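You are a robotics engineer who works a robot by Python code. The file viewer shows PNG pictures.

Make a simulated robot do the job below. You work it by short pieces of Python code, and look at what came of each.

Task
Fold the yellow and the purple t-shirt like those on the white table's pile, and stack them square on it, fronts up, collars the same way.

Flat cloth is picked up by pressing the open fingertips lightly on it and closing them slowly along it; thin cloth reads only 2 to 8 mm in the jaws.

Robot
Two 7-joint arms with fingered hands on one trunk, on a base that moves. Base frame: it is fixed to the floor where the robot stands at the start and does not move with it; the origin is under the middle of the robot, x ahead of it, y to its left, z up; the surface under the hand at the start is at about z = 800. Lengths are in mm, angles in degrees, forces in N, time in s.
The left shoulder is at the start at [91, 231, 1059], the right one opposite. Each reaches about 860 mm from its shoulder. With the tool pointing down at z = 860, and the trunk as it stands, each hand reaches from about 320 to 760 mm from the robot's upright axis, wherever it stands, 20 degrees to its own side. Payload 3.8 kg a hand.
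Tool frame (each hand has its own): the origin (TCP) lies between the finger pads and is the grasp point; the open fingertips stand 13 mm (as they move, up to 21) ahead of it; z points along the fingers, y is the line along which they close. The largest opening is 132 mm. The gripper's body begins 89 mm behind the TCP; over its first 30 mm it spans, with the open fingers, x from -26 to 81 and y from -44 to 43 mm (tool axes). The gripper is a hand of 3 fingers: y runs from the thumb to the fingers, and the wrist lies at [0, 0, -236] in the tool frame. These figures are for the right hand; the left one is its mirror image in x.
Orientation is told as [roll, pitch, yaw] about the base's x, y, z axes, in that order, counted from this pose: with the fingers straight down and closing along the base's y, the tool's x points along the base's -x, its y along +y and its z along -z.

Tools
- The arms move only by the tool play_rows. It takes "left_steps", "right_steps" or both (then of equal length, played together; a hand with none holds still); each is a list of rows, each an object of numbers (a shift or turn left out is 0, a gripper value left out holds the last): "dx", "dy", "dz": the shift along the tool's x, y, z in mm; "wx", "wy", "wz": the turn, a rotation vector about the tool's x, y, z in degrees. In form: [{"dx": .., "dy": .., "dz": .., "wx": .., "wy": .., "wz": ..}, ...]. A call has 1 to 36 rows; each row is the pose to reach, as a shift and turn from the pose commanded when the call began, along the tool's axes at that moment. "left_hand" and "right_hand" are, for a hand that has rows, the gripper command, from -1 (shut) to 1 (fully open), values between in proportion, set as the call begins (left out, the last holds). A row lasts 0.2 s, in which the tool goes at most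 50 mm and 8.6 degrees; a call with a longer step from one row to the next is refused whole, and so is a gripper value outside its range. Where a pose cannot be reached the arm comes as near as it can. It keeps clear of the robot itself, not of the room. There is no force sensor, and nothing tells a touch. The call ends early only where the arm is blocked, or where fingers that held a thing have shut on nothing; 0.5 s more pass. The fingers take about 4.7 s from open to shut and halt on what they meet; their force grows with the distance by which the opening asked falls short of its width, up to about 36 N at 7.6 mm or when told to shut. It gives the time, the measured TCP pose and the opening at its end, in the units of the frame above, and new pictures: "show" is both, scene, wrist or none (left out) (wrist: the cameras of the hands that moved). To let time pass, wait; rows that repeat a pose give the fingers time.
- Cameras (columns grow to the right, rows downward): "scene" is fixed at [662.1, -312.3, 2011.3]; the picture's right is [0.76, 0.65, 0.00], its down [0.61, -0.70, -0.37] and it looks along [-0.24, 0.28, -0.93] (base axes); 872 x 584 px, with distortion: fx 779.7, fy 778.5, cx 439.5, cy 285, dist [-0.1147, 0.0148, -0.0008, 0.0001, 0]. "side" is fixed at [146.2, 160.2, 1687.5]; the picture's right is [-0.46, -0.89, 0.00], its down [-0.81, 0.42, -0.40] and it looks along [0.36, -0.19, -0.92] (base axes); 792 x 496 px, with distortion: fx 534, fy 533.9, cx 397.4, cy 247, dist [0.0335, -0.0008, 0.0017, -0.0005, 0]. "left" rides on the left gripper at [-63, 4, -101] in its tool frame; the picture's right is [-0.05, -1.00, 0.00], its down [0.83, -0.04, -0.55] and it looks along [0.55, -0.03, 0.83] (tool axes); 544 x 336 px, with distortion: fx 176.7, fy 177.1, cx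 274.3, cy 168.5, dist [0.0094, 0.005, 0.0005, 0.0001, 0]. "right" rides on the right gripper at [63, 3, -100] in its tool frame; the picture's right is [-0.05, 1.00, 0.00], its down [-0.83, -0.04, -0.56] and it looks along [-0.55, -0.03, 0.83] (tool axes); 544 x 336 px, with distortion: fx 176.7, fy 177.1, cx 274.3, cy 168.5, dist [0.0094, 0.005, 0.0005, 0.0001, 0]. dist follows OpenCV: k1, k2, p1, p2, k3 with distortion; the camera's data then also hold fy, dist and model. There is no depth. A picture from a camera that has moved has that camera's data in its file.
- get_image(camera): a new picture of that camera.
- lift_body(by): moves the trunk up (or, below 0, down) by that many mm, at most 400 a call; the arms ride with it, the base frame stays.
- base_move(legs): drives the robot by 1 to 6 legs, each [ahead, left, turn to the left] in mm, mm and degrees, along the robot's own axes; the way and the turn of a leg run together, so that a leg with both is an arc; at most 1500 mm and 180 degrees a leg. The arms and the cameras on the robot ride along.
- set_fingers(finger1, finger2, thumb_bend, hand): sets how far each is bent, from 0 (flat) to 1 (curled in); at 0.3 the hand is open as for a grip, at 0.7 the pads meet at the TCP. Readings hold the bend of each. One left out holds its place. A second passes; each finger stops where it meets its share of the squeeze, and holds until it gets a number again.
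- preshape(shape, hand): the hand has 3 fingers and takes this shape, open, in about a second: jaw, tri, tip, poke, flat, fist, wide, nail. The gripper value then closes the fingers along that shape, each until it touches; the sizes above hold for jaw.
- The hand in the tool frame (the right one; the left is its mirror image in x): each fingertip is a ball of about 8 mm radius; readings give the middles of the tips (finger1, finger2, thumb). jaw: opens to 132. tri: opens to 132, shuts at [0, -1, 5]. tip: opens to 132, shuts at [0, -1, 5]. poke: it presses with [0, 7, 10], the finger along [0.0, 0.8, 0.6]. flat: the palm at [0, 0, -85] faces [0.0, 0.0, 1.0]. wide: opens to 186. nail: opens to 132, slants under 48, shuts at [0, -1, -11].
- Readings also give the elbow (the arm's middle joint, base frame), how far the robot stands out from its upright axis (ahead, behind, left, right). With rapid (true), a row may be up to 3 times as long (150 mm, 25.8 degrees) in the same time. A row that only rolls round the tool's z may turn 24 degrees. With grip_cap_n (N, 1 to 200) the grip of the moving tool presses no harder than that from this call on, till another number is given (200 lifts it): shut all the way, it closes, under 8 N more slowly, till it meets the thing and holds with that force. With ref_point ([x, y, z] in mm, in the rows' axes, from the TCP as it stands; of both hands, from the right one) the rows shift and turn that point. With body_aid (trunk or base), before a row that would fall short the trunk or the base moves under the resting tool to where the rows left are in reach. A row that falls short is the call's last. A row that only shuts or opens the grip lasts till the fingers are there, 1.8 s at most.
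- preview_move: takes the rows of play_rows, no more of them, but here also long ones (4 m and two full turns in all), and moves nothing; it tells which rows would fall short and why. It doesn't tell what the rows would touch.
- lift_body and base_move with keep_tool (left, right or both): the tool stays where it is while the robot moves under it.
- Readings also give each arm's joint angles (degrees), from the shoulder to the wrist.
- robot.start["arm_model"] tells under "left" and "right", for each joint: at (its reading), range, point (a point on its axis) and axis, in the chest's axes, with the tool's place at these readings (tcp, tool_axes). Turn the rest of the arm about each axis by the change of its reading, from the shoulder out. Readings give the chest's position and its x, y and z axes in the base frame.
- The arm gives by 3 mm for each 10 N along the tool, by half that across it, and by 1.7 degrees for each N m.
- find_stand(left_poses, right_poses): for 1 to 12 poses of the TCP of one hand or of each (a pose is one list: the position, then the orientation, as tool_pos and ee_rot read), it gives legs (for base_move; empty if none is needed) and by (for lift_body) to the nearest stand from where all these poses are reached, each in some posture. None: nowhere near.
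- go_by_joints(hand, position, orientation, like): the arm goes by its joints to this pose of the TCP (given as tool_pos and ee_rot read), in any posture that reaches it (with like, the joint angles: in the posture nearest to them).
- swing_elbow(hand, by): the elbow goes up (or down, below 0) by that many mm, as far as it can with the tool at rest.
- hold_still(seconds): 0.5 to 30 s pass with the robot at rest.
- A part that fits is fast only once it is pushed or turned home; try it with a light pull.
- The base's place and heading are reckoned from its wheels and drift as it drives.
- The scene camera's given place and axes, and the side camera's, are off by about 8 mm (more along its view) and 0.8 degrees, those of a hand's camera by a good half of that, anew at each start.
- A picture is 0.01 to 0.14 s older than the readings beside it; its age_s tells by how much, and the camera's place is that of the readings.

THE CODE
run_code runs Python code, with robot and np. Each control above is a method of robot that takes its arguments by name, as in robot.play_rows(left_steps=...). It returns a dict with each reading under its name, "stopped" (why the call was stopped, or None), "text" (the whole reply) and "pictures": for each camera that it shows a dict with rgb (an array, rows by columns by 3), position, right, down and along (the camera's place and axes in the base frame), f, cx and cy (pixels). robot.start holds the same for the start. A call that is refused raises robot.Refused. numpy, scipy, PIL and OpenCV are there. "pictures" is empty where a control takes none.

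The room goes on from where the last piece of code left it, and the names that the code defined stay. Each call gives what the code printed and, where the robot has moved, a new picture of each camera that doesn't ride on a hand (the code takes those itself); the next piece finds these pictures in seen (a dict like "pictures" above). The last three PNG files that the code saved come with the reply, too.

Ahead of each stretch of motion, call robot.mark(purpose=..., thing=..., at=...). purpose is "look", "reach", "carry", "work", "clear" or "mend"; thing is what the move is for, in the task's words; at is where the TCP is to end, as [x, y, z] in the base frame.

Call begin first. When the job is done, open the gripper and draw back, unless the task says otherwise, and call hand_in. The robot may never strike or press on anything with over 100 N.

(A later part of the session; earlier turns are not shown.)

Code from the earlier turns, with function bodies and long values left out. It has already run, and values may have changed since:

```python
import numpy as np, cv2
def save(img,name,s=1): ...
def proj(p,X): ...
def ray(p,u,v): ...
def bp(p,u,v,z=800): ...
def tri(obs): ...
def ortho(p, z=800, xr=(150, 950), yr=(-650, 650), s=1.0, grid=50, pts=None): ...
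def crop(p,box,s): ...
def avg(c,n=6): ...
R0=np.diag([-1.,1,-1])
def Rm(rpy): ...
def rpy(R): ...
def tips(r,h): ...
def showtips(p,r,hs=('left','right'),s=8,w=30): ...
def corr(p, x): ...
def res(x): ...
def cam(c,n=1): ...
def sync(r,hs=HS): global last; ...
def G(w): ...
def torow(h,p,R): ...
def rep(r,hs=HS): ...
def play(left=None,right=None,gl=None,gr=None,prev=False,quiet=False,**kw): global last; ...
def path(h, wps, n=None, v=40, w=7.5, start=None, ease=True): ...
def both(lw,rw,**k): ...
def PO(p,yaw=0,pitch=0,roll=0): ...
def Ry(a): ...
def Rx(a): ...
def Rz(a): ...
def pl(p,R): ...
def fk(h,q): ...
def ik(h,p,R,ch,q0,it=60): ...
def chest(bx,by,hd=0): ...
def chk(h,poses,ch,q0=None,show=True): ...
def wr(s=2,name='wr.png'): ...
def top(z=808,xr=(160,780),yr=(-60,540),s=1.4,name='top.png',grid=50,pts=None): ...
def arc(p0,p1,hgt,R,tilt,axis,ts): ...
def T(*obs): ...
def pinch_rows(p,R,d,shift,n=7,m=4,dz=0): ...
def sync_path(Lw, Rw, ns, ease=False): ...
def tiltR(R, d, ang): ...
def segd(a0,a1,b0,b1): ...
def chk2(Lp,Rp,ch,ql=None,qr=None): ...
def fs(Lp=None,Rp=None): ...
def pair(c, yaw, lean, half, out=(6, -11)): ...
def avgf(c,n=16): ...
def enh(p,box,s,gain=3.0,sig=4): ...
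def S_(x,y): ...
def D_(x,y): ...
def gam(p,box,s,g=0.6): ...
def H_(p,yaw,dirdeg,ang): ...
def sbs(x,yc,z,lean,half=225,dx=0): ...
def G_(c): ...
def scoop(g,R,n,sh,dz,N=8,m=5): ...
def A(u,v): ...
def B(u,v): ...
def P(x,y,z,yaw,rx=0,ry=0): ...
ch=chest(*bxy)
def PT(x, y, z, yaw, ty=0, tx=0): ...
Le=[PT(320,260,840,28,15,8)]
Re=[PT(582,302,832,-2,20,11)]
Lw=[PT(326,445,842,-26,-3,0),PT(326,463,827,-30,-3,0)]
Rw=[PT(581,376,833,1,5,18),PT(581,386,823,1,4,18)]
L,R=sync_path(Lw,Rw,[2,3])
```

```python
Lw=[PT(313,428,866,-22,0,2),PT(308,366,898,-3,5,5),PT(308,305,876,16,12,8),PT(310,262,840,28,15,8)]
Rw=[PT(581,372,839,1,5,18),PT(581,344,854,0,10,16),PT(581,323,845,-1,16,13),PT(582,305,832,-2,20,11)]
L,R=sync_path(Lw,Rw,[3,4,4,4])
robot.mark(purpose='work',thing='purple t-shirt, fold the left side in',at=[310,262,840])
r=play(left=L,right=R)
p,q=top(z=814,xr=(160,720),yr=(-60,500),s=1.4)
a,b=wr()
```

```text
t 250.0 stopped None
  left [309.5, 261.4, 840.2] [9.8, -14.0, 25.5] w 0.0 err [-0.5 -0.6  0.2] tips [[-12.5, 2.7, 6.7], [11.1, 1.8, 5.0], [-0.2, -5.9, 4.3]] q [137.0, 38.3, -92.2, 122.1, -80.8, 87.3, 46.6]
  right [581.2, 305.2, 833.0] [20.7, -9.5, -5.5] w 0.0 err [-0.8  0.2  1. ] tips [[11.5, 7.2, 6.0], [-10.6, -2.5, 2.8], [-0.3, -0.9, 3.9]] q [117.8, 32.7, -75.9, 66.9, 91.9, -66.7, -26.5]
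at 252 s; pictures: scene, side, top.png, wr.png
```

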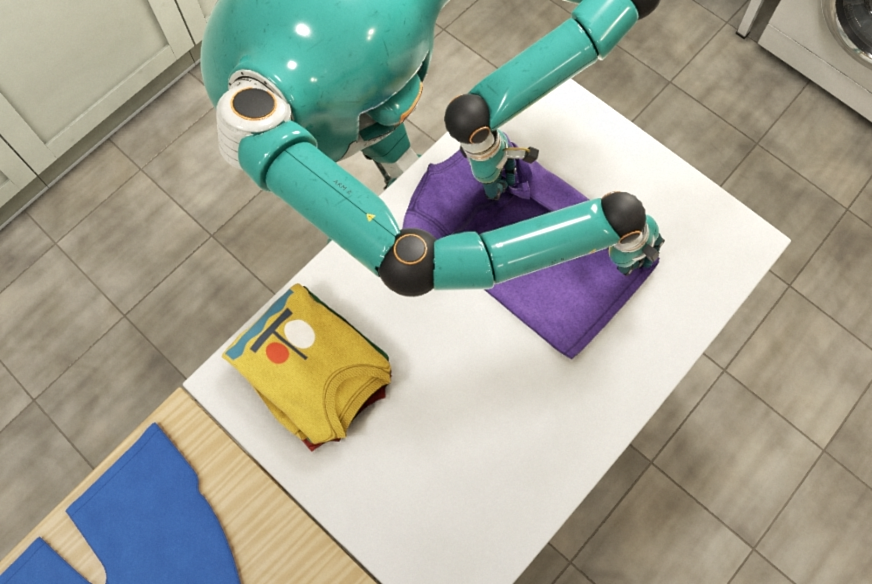

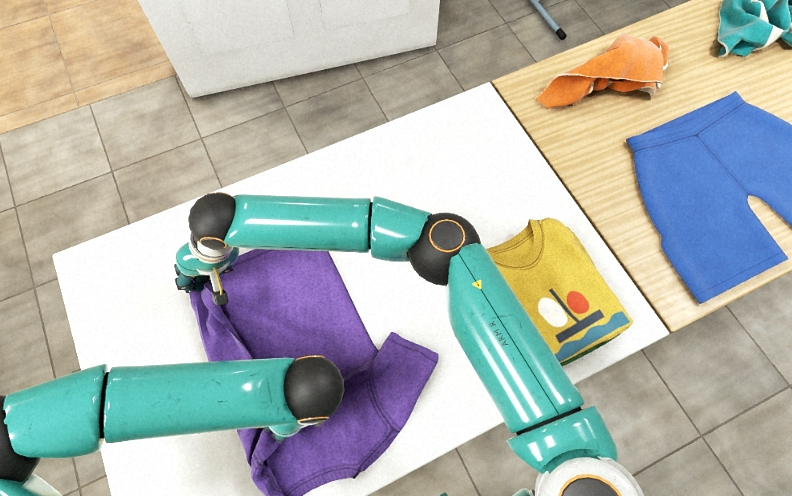

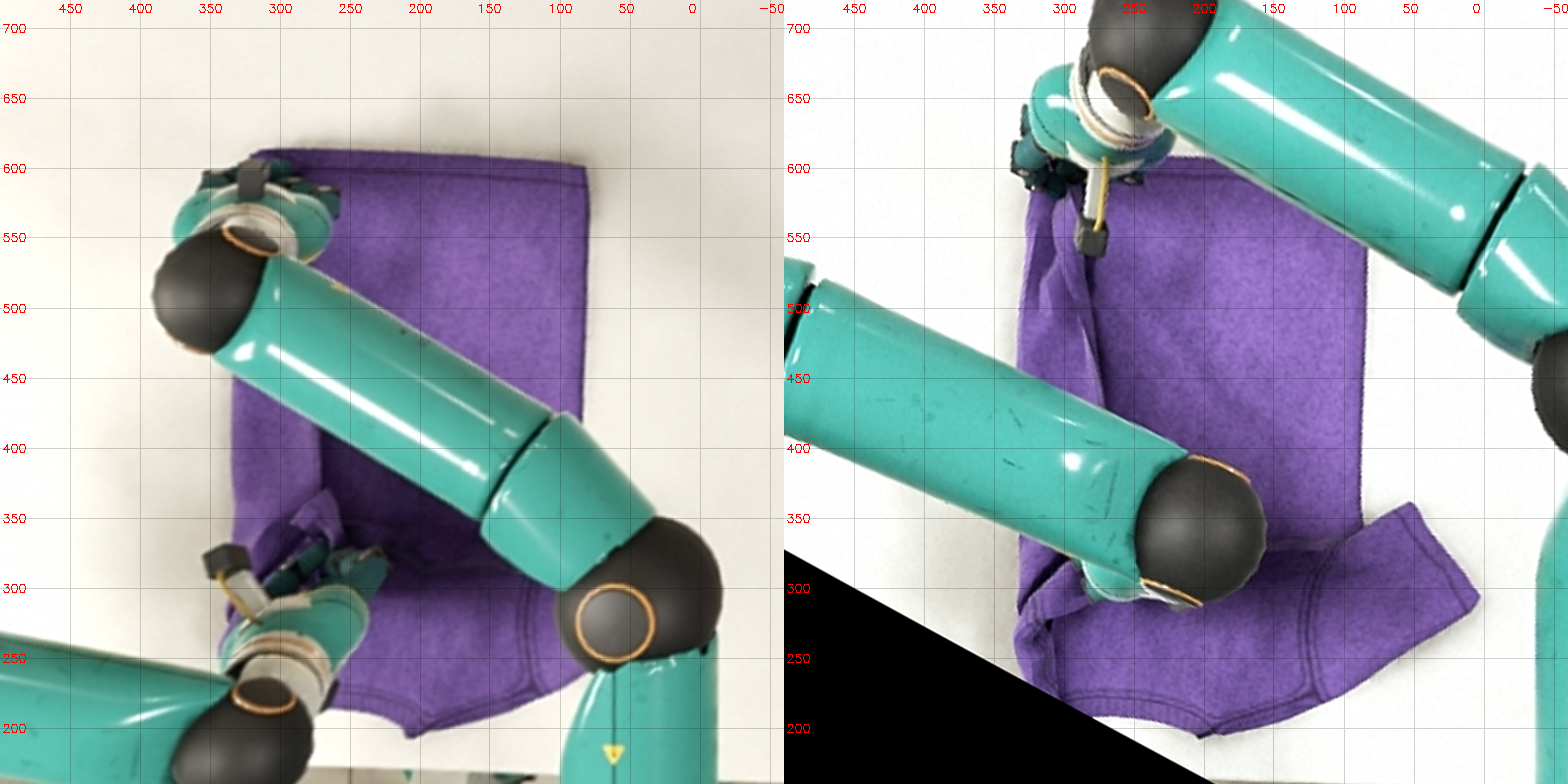

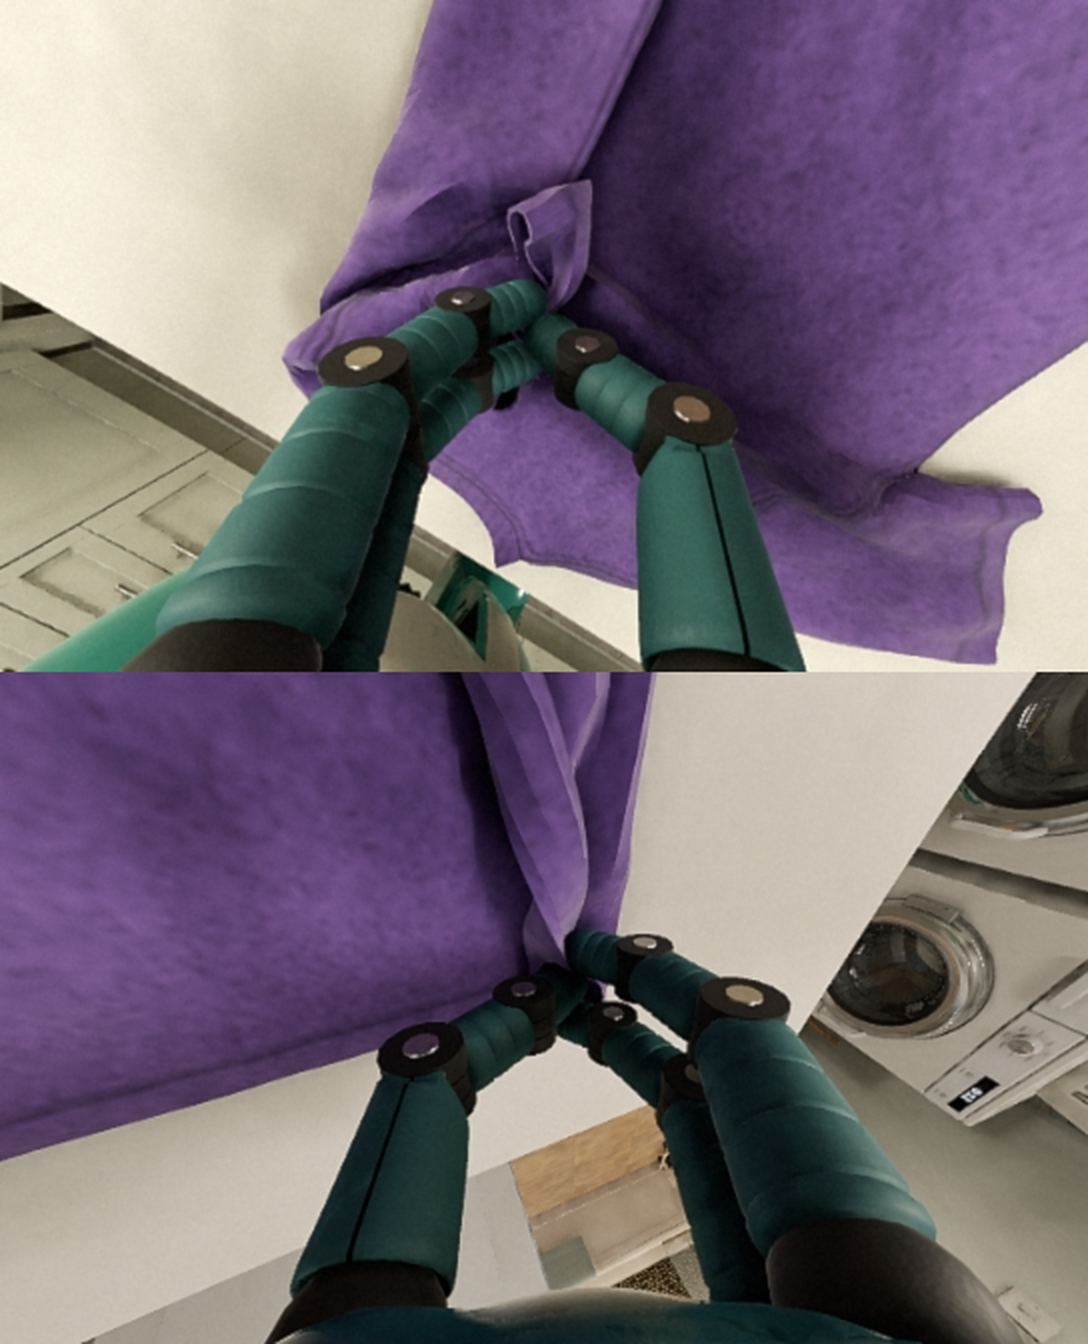

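```python
p,q=avgf('scene',10),avgf('side',10); a=avgf('left',8)
save(np.hstack([gam(q,(215,400,335,496),7),gam(a,(120,110,260,245),5)[:672]]),'a.png')
save(gam(p,(420,115,570,235),7),'b.png')
```

```text
at 259 s; pictures: a.png, b.png
```

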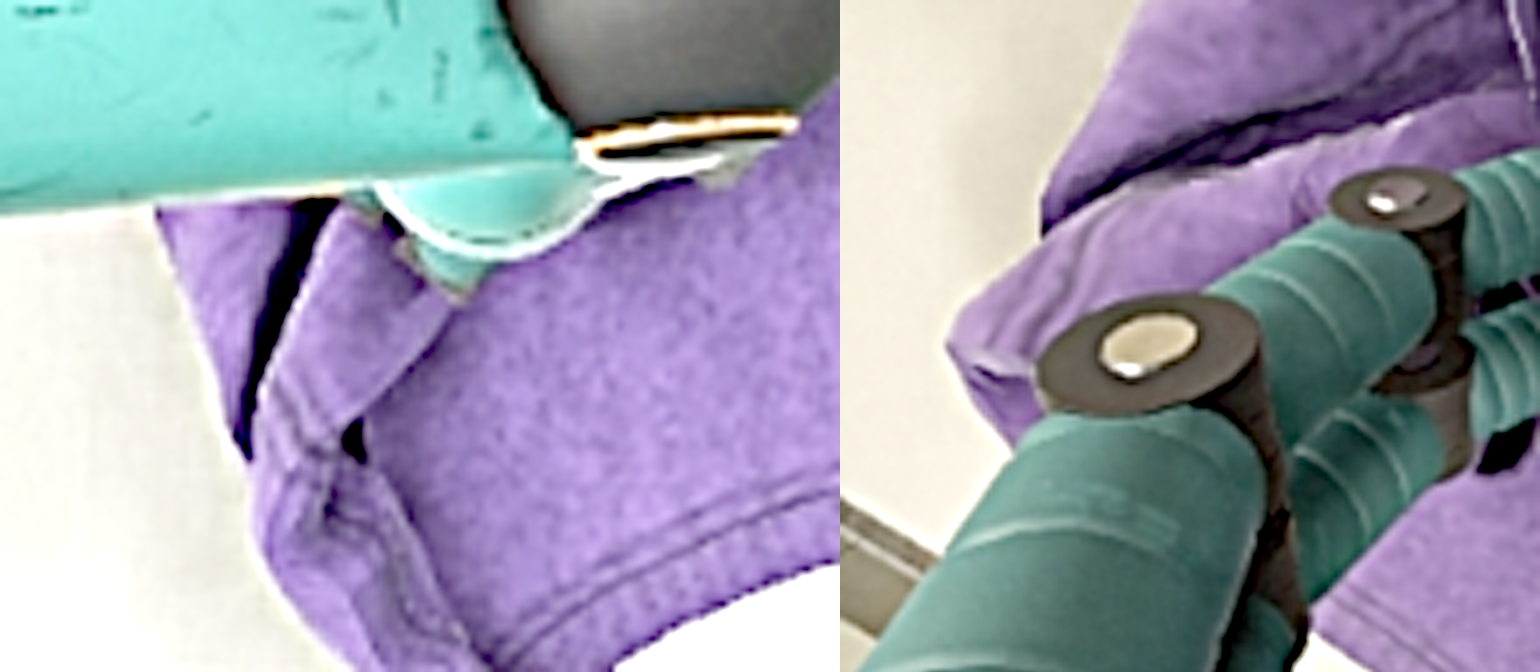

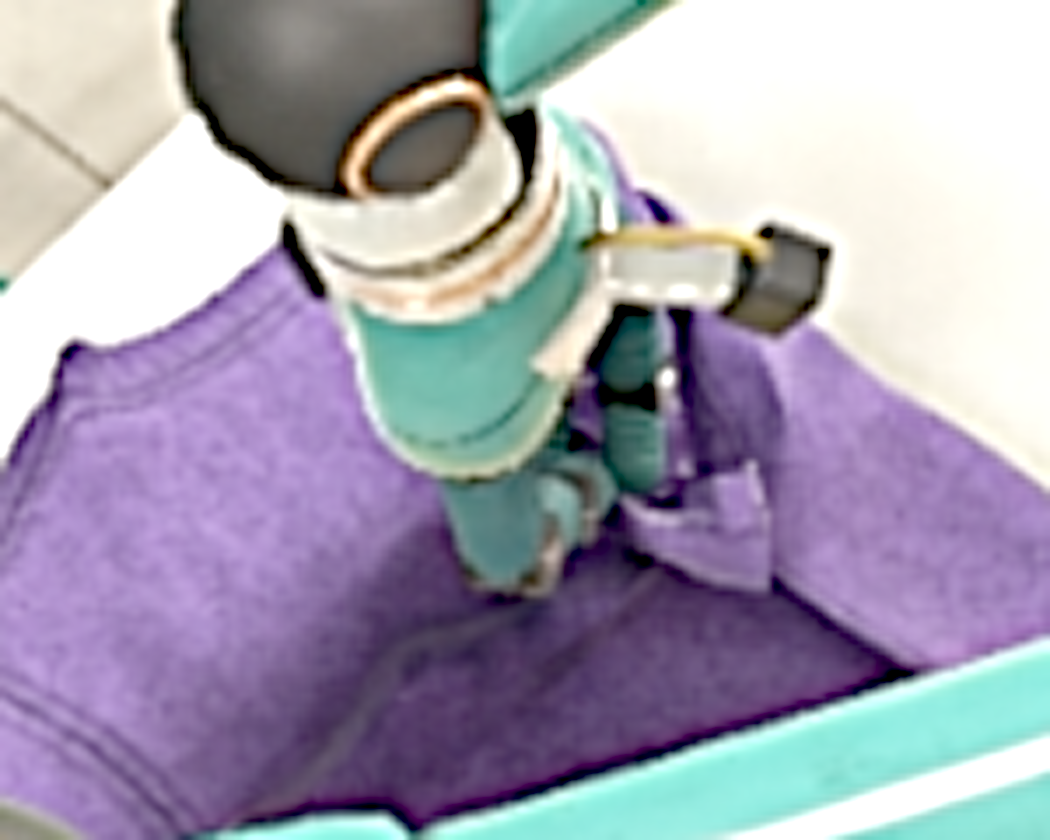

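```python
L,R=sync_path([PT(316,249,838,28,15,8)],[PT(582,303,831,-2,20,11)],[3])
r=play(left=L,right=R,quiet=True)
q1=cam('side',2)
Lw=[PT(319,242,840,28,6,7),PT(328,222,841,28,-8,6),PT(342,196,842,28,-12,6),PT(345,190,885,20,-8,6)]
Rw=[PT(582,296,835,-2,8,10),PT(582,275,837,-2,-8,9),PT(582,245,838,-2,-12,9),PT(580,232,882,-2,-8,9)]
chk2(Lw,Rw,ch)
L,R=sync_path(Lw,Rw,[5,3,3,3])
r=play(left=L,right=R,prev=True)
save(gam(q1,(215,400,335,496),7),'a.png')
```

```text
[319. 242. 840.] [582. 296. 835.] e 0 0 d 171 [135.  42. -89. 122. -83.  82.  45.] [123.  26. -80.  58.  92. -76. -28.]
   [328. 222. 841.] [582. 275. 837.] e 0 0 d 146 [130.  49. -86. 126. -88.  71.  44.] [127.  17. -86.  45.  90. -88. -34.]
   [342. 196. 842.] [582. 245. 838.] e 0 0 d 140 [128.  48. -85. 122. -89.  69.  42.] [127.  20. -88.  49.  89. -90. -33.]
   [345. 190. 885.] [580. 232. 882.] e 0 0 d 143 [134.  45. -83. 117. -81.  75.  31.] [130.  27. -85.  56.  92. -91. -32.]
every row is in reach
left fingertips at the last pose, as now bent (base frame): [[355.0, 196.0, 879.0], [333.0, 187.0, 879.0], [347.0, 184.0, 882.0]]
right fingertips at the last pose, as now bent (base frame): [[569.0, 238.0, 874.0], [592.0, 228.0, 882.0], [580.0, 230.0, 879.0]]
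at 260 s; pictures: scene, side, a.png
```

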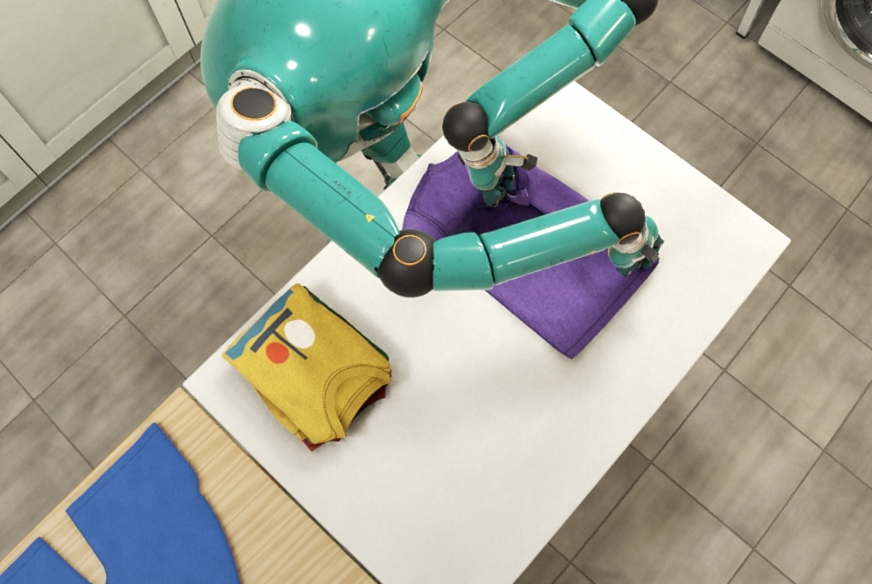

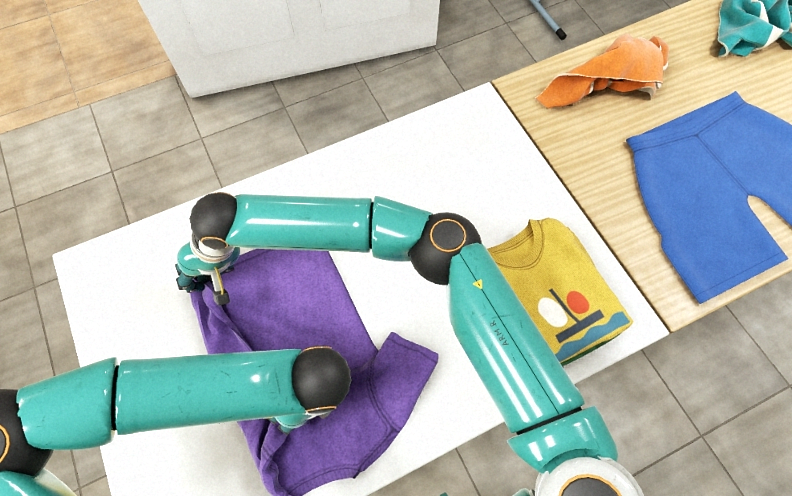

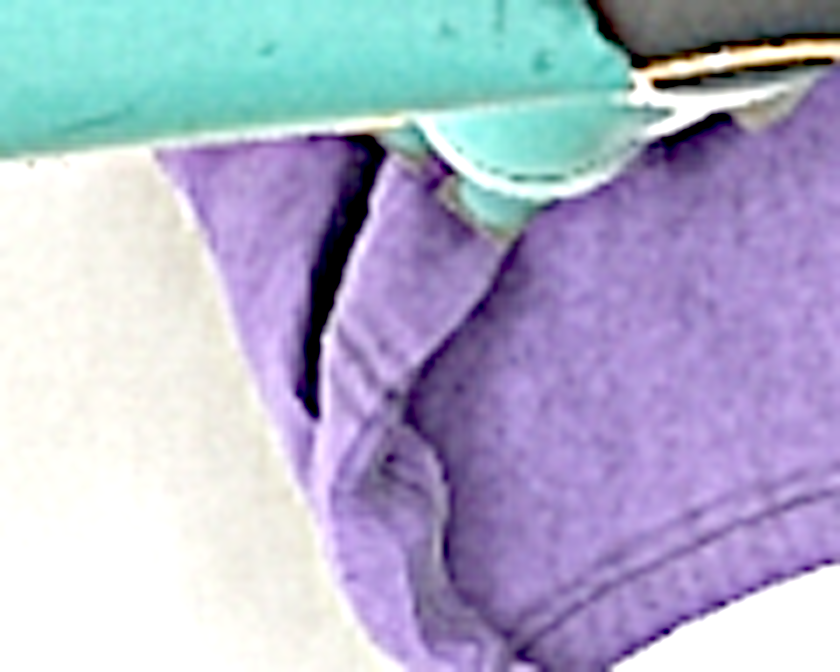

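```python
robot.mark(purpose='clear',thing='purple t-shirt, left side fold',at=[345,190,885])
r=play(left=L,right=R,gl=32,gr=32)
p,q=top(z=814,xr=(160,720),yr=(-60,500),s=1.4)
a,b=wr()
```

```text
t 263.0 stopped None
  left [344.6, 189.9, 885.8] [-9.6, -2.6, 20.7] w 32.8 err [-0.4 -0.1  0.8] tips [[-12.9, 24.9, 5.4], [12.1, 23.5, 4.9], [-0.6, -25.4, 4.3]] q [133.9, 45.4, -82.9, 116.9, -81.0, 74.6, 31.1]
  right [578.9, 231.3, 882.6] [-7.9, -9.1, -0.8] w 32.5 err [-1.1 -0.7  0.6] tips [[12.5, 23.2, 5.2], [-12.1, 23.7, 5.2], [-0.1, -25.4, 3.6]] q [129.8, 26.8, -84.8, 55.8, 91.8, -91.3, -32.2]
at 263 s; pictures: scene, side, top.png, wr.png
```

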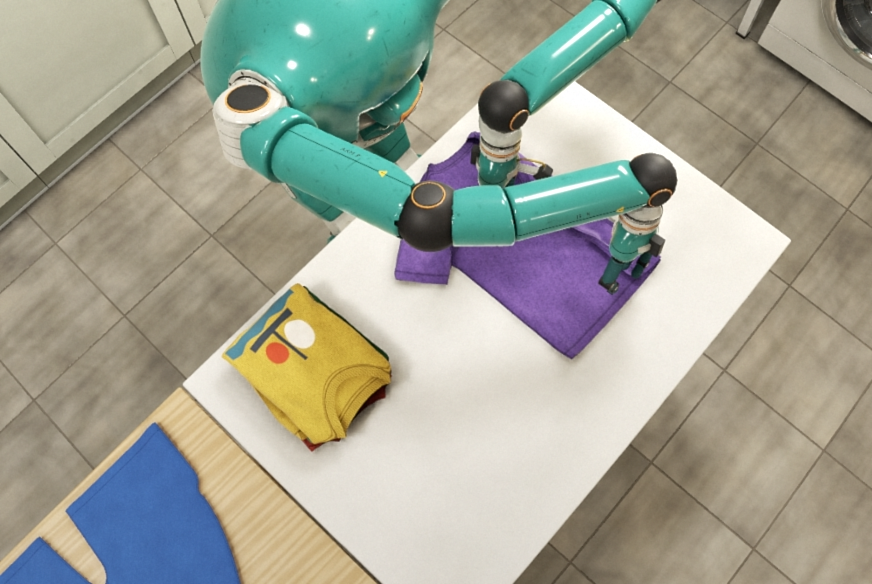

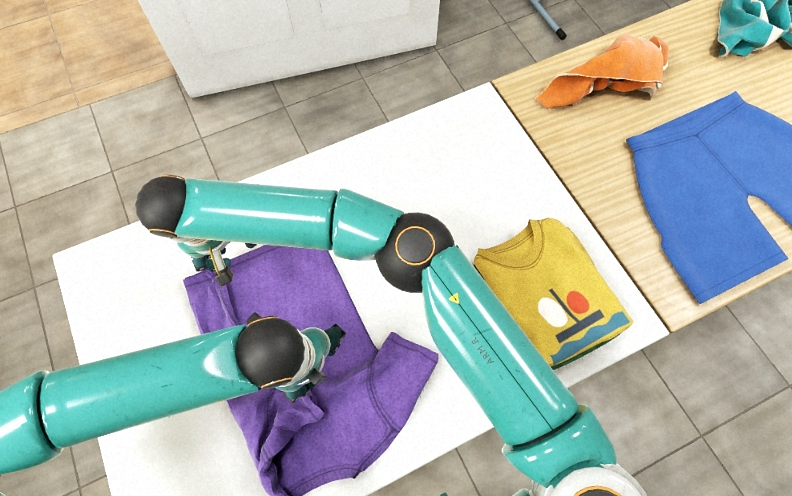

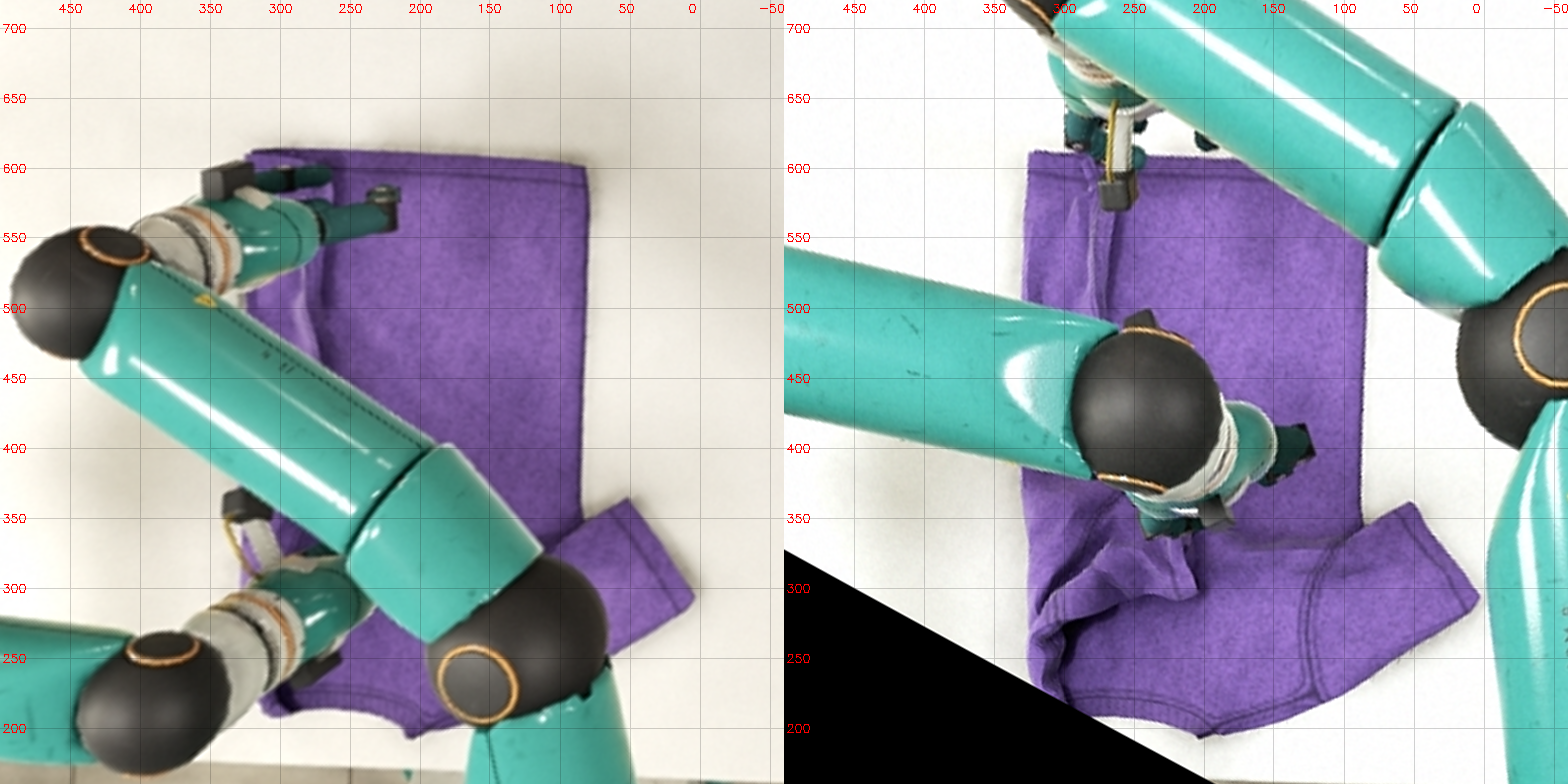

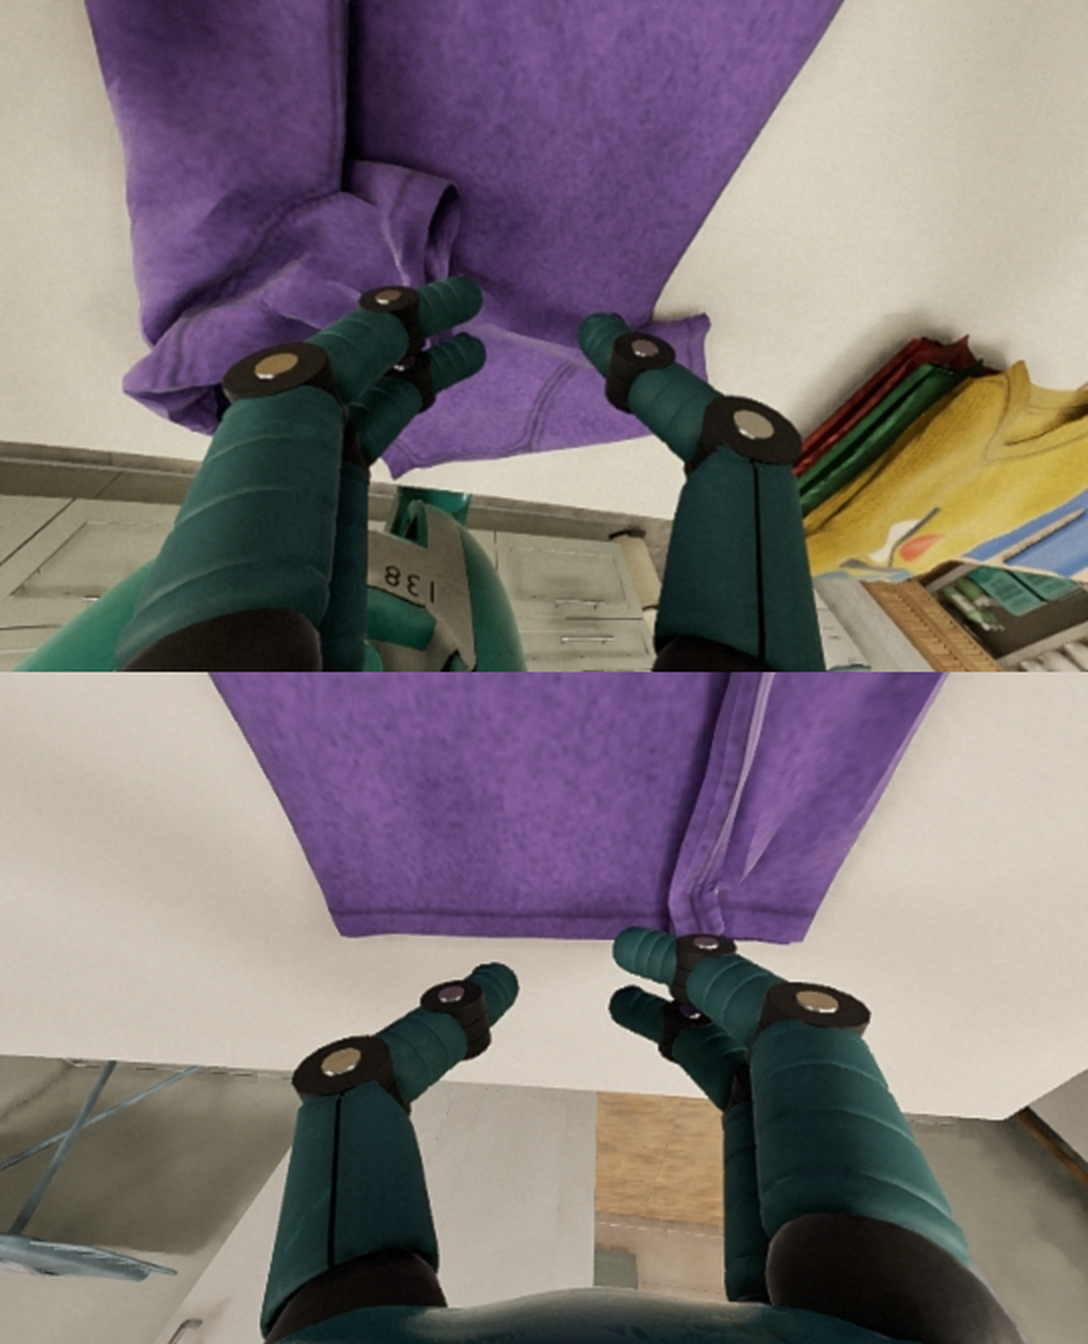

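```python
p,q=avgf('scene',10),avgf('side',10); a=avgf('left',8); b=avgf('right',6)
save(np.hstack([gam(q,(215,380,345,496),6),gam(a,(40,70,240,244),4)[:696]]),'a.png')
save(np.hstack([ortho(G_(p),811,(200,400),(-20,180),3.5,10),ortho(G_(b),808,(480,680),(60,360),3.5,10)]),'b.png')
```

```text
at 263 s; pictures: a.png, b.png
```

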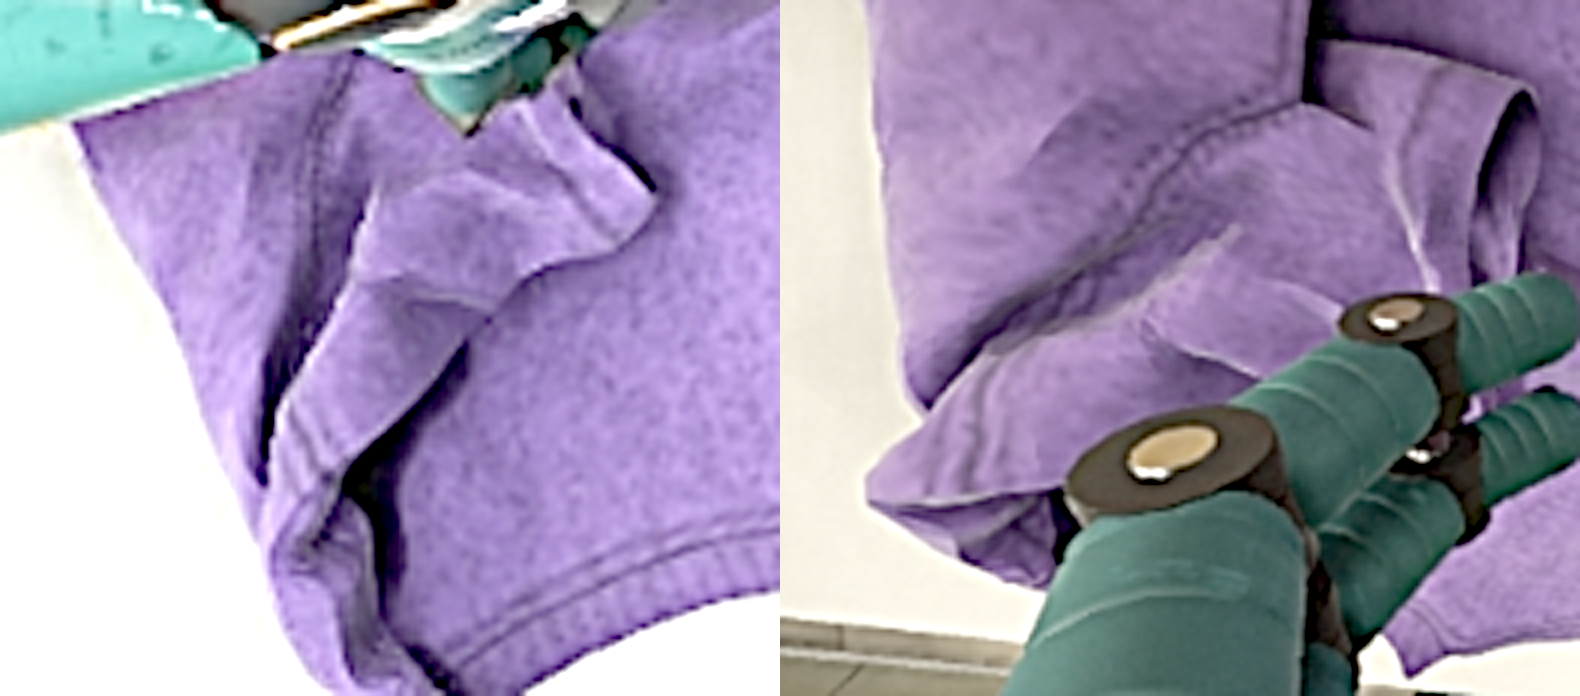

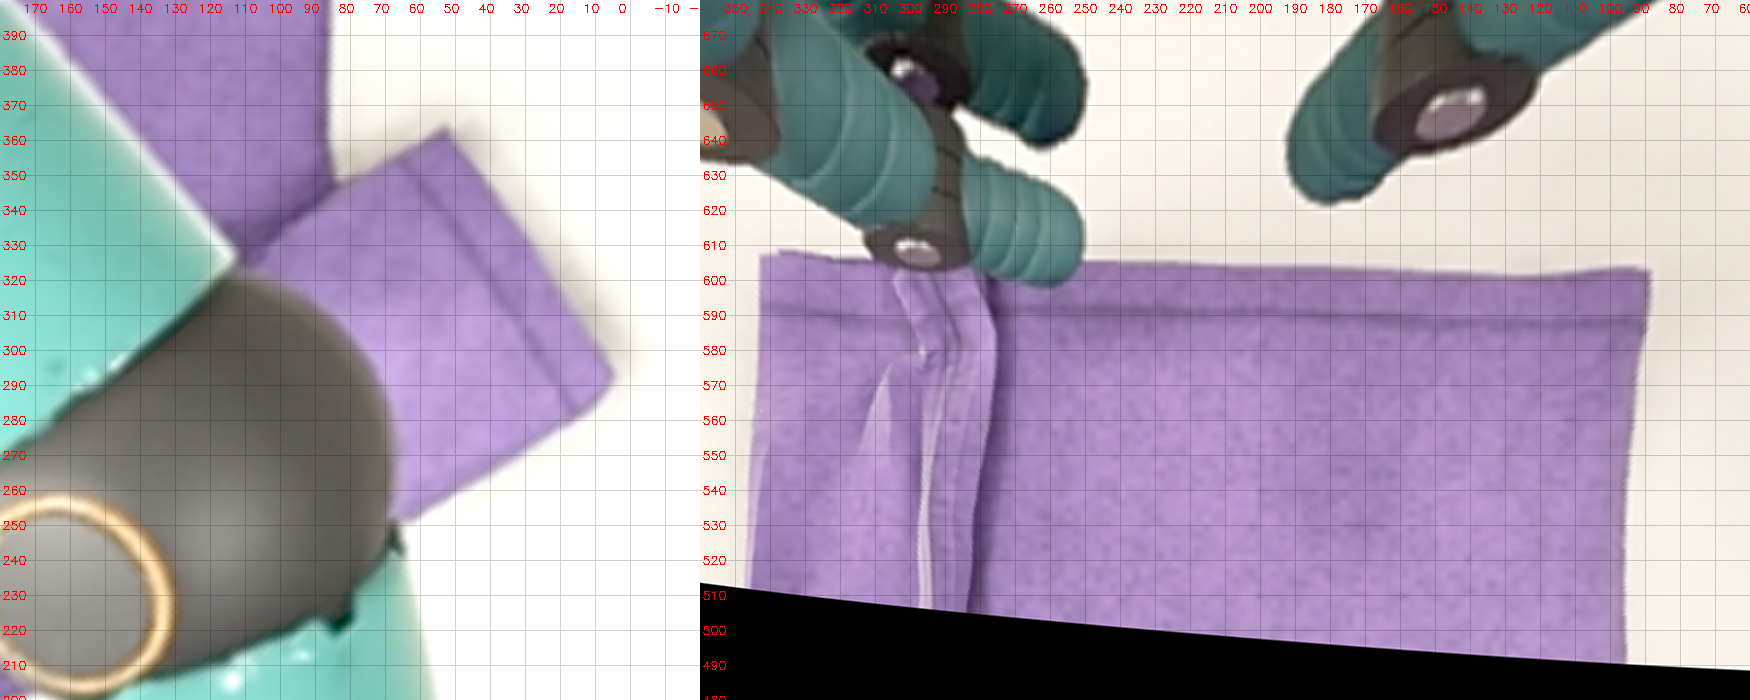

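```python
def sh(c,d): 
    c=dict(c); c['position']=np.array(c['position'])+np.array(d); return c
a_=sh(a,(12,-17,0))
def A(u,v): return (a_,40+(u-780)/4,70+v/4)
def B(u,v): return (q,215+u/6,380+v/6)
for nm,x,y in (('apex',(868,495),(295,545)),('seam',(975,360),(285,405)),('sleeve crease',(1150,325),(355,283)),('armhole',(1145,200),(315,135))):
    print(nm,T(A(*x),B(*y)))
```

```text
apex (array([261.2, 311.2, 845. ]), array([0.3, 0.3]))
seam (array([292.2, 301.9, 833.9]), array([1.6, 1.6]))
sleeve crease (array([310.3, 274.6, 832.8]), array([3.1, 3.1]))
armhole (array([344.9, 269.2, 848. ]), array([1.8, 1.8]))
at 263 s; pictures: none, as the robot has not moved
```

```python
RHl=Rz(-2)@Rx(5)@Ry(-21)@R0
Lw=[PT(275,300,895,8,-10,-6),PT(250,345,868,0,-14,-10),PT(250,338,847,0,-15,-10),PT(252,305,843,0,-15,-10),PT(256,272,842,0,-15,-10),PT(275,255,880,0,-10,-6),PT(440,200,905,0,-2,10),(np.array([570,108,862.]),RHl)]
Rw=[PT(545,130,895,8,-5,6),PT(470,70,897,18,-2,3),PT(420,55,893,24,0,2),PT(370,48,885,30,0,0),PT(335,48,875,33,0,0),PT(322,50,866,34,0,0),PT(318,51,862,34,0,0),PT(318,51,862,34,0,0)]
chk2(Lw,Rw,ch)
L,R=sync_path(Lw,Rw,[4,3,2,2,2,2,5,5])
r=play(left=L,right=R,prev=True)
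```

```text
[275. 300. 895.] [545. 130. 895.] e 0 0 d 291 [128.  68. -77. 134. -67.  75.  11.] [127.  49. -82.  80.  95. -92. -39.]
   [250. 345. 868.] [470.  70. 897.] e 0 0 d 356 [119.  80. -76. 141. -67.  71.  -6.] [124.  66. -79. 102. 100. -91. -44.]
   [250. 338. 847.] [420.  55. 893.] e 0 0 d 345 [116.  78. -78. 141. -71.  68.  -5.] [122.  73. -77. 114. 102. -89. -46.]
   [252. 305. 843.] [370.  48. 885.] e 0 0 d 302 [118.  71. -78. 139. -74.  67.   1.] [121.  78. -76. 124. 105. -88. -46.]
   [256. 272. 842.] [335.  48. 875.] e 0 0 d 258 [119.  64. -79. 136. -75.  67.   5.] [121.  80. -76. 132. 104. -86. -44.]
   [275. 255. 880.] [322.  50. 866.] e 0 0 d 224 [127.  58. -77. 130. -71.  74.   9.] [120.  80. -77. 135. 103. -85. -43.]
   [440. 200. 905.] [318.  51. 862.] e 0 0 d 179 [134.  42. -83.  99. -83.  83.  -4.] [120.  80. -77. 136. 103. -85. -42.]
   [570. 108. 862.] [318.  51. 862.] e 0 0 d 165 [133.  14. -90.  54. -94.  80. -24.] [120.  80. -77. 136. 103. -85. -42.]
every row is in reach
left fingertips at the last pose, as now bent (base frame): [[583.0, 132.0, 864.0], [561.0, 133.0, 856.0], [570.0, 83.0, 857.0]]
right fingertips at the last pose, as now bent (base frame): [[294.0, 64.0, 857.0], [314.0, 78.0, 857.0], [331.0, 30.0, 858.0]]
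at 263 s; pictures: scene, side
```

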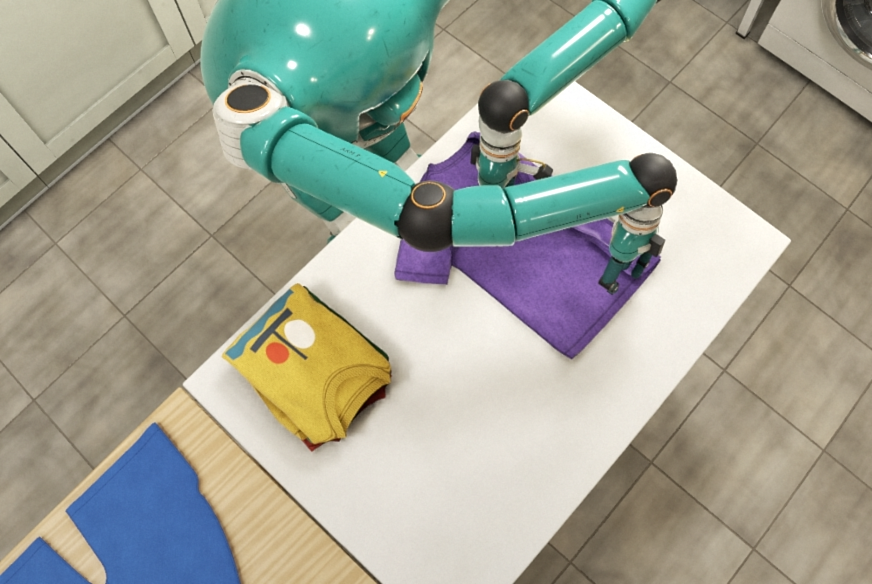

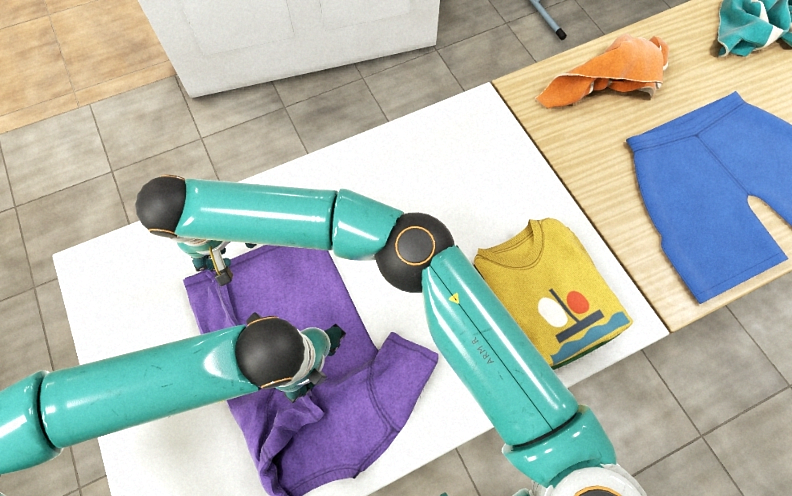

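```python
Lw[3]=PT(252,305,845,0,-15,-10); Lw[4]=PT(256,272,844,0,-15,-10)
L,R=sync_path(Lw,Rw,[4,3,2,2,2,2,5,5])
robot.mark(purpose='work',thing='purple t-shirt, smooth the left shoulder corner',at=[256,272,844])
r=play(left=L[:15],right=R[:15])
robot.mark(purpose='reach',thing='purple t-shirt, right cuff and right hem corner',at=[570,108,862])
r=play(left=L[15:],right=R[15:])
p,q=top(z=814,xr=(160,720),yr=(-60,500),s=1.4)
a,b=avgf('left',8),avgf('right',8)
save(np.hstack([ortho(G_(a),808,(500,640),(50,190),5,10),ortho(G_(b),809,(250,390),(0,140),5,10)]),'a.png')
save(np.vstack([a['rgb'],b['rgb']]),'wr.png',2)
```

```text
t 266.5 stopped None
  left [274.0, 254.9, 881.0] [-10.3, 6.1, -1.2] w 32.5 err [-1.  -0.1  1. ] tips [[-12.2, 24.2, 5.2], [12.1, 23.5, 4.9], [-0.6, -25.4, 4.3]] q [127.2, 58.3, -77.5, 130.3, -71.1, 73.6, 8.1]
  right [321.1, 49.8, 866.5] [-0.1, -0.3, 34.0] w 32.5 err [-0.9 -0.2  0.5] tips [[12.5, 23.2, 5.2], [-12.1, 23.7, 5.2], [-0.1, -25.4, 3.6]] q [120.2, 80.0, -76.8, 135.1, 102.8, -84.7, -42.1]
t 269.0 stopped None
  left [568.6, 108.1, 862.7] [5.4, -20.5, -3.8] w 32.5 err [-1.4  0.1  0.7] tips [[-12.2, 24.2, 5.2], [12.1, 23.5, 4.9], [-0.6, -25.4, 4.3]] q [132.6, 13.9, -89.5, 53.1, -93.3, 80.1, -24.2]
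  right [317.4, 50.8, 862.4] [-0.1, -0.3, 34.0] w 32.5 err [-0.6 -0.2  0.4] tips [[12.5, 23.2, 5.2], [-12.1, 23.7, 5.2], [-0.1, -25.4, 3.6]] q [119.8, 79.8, -77.0, 135.9, 102.2, -84.3, -41.2]
at 269 s; pictures: scene, side, top.png, a.png, wr.png
```

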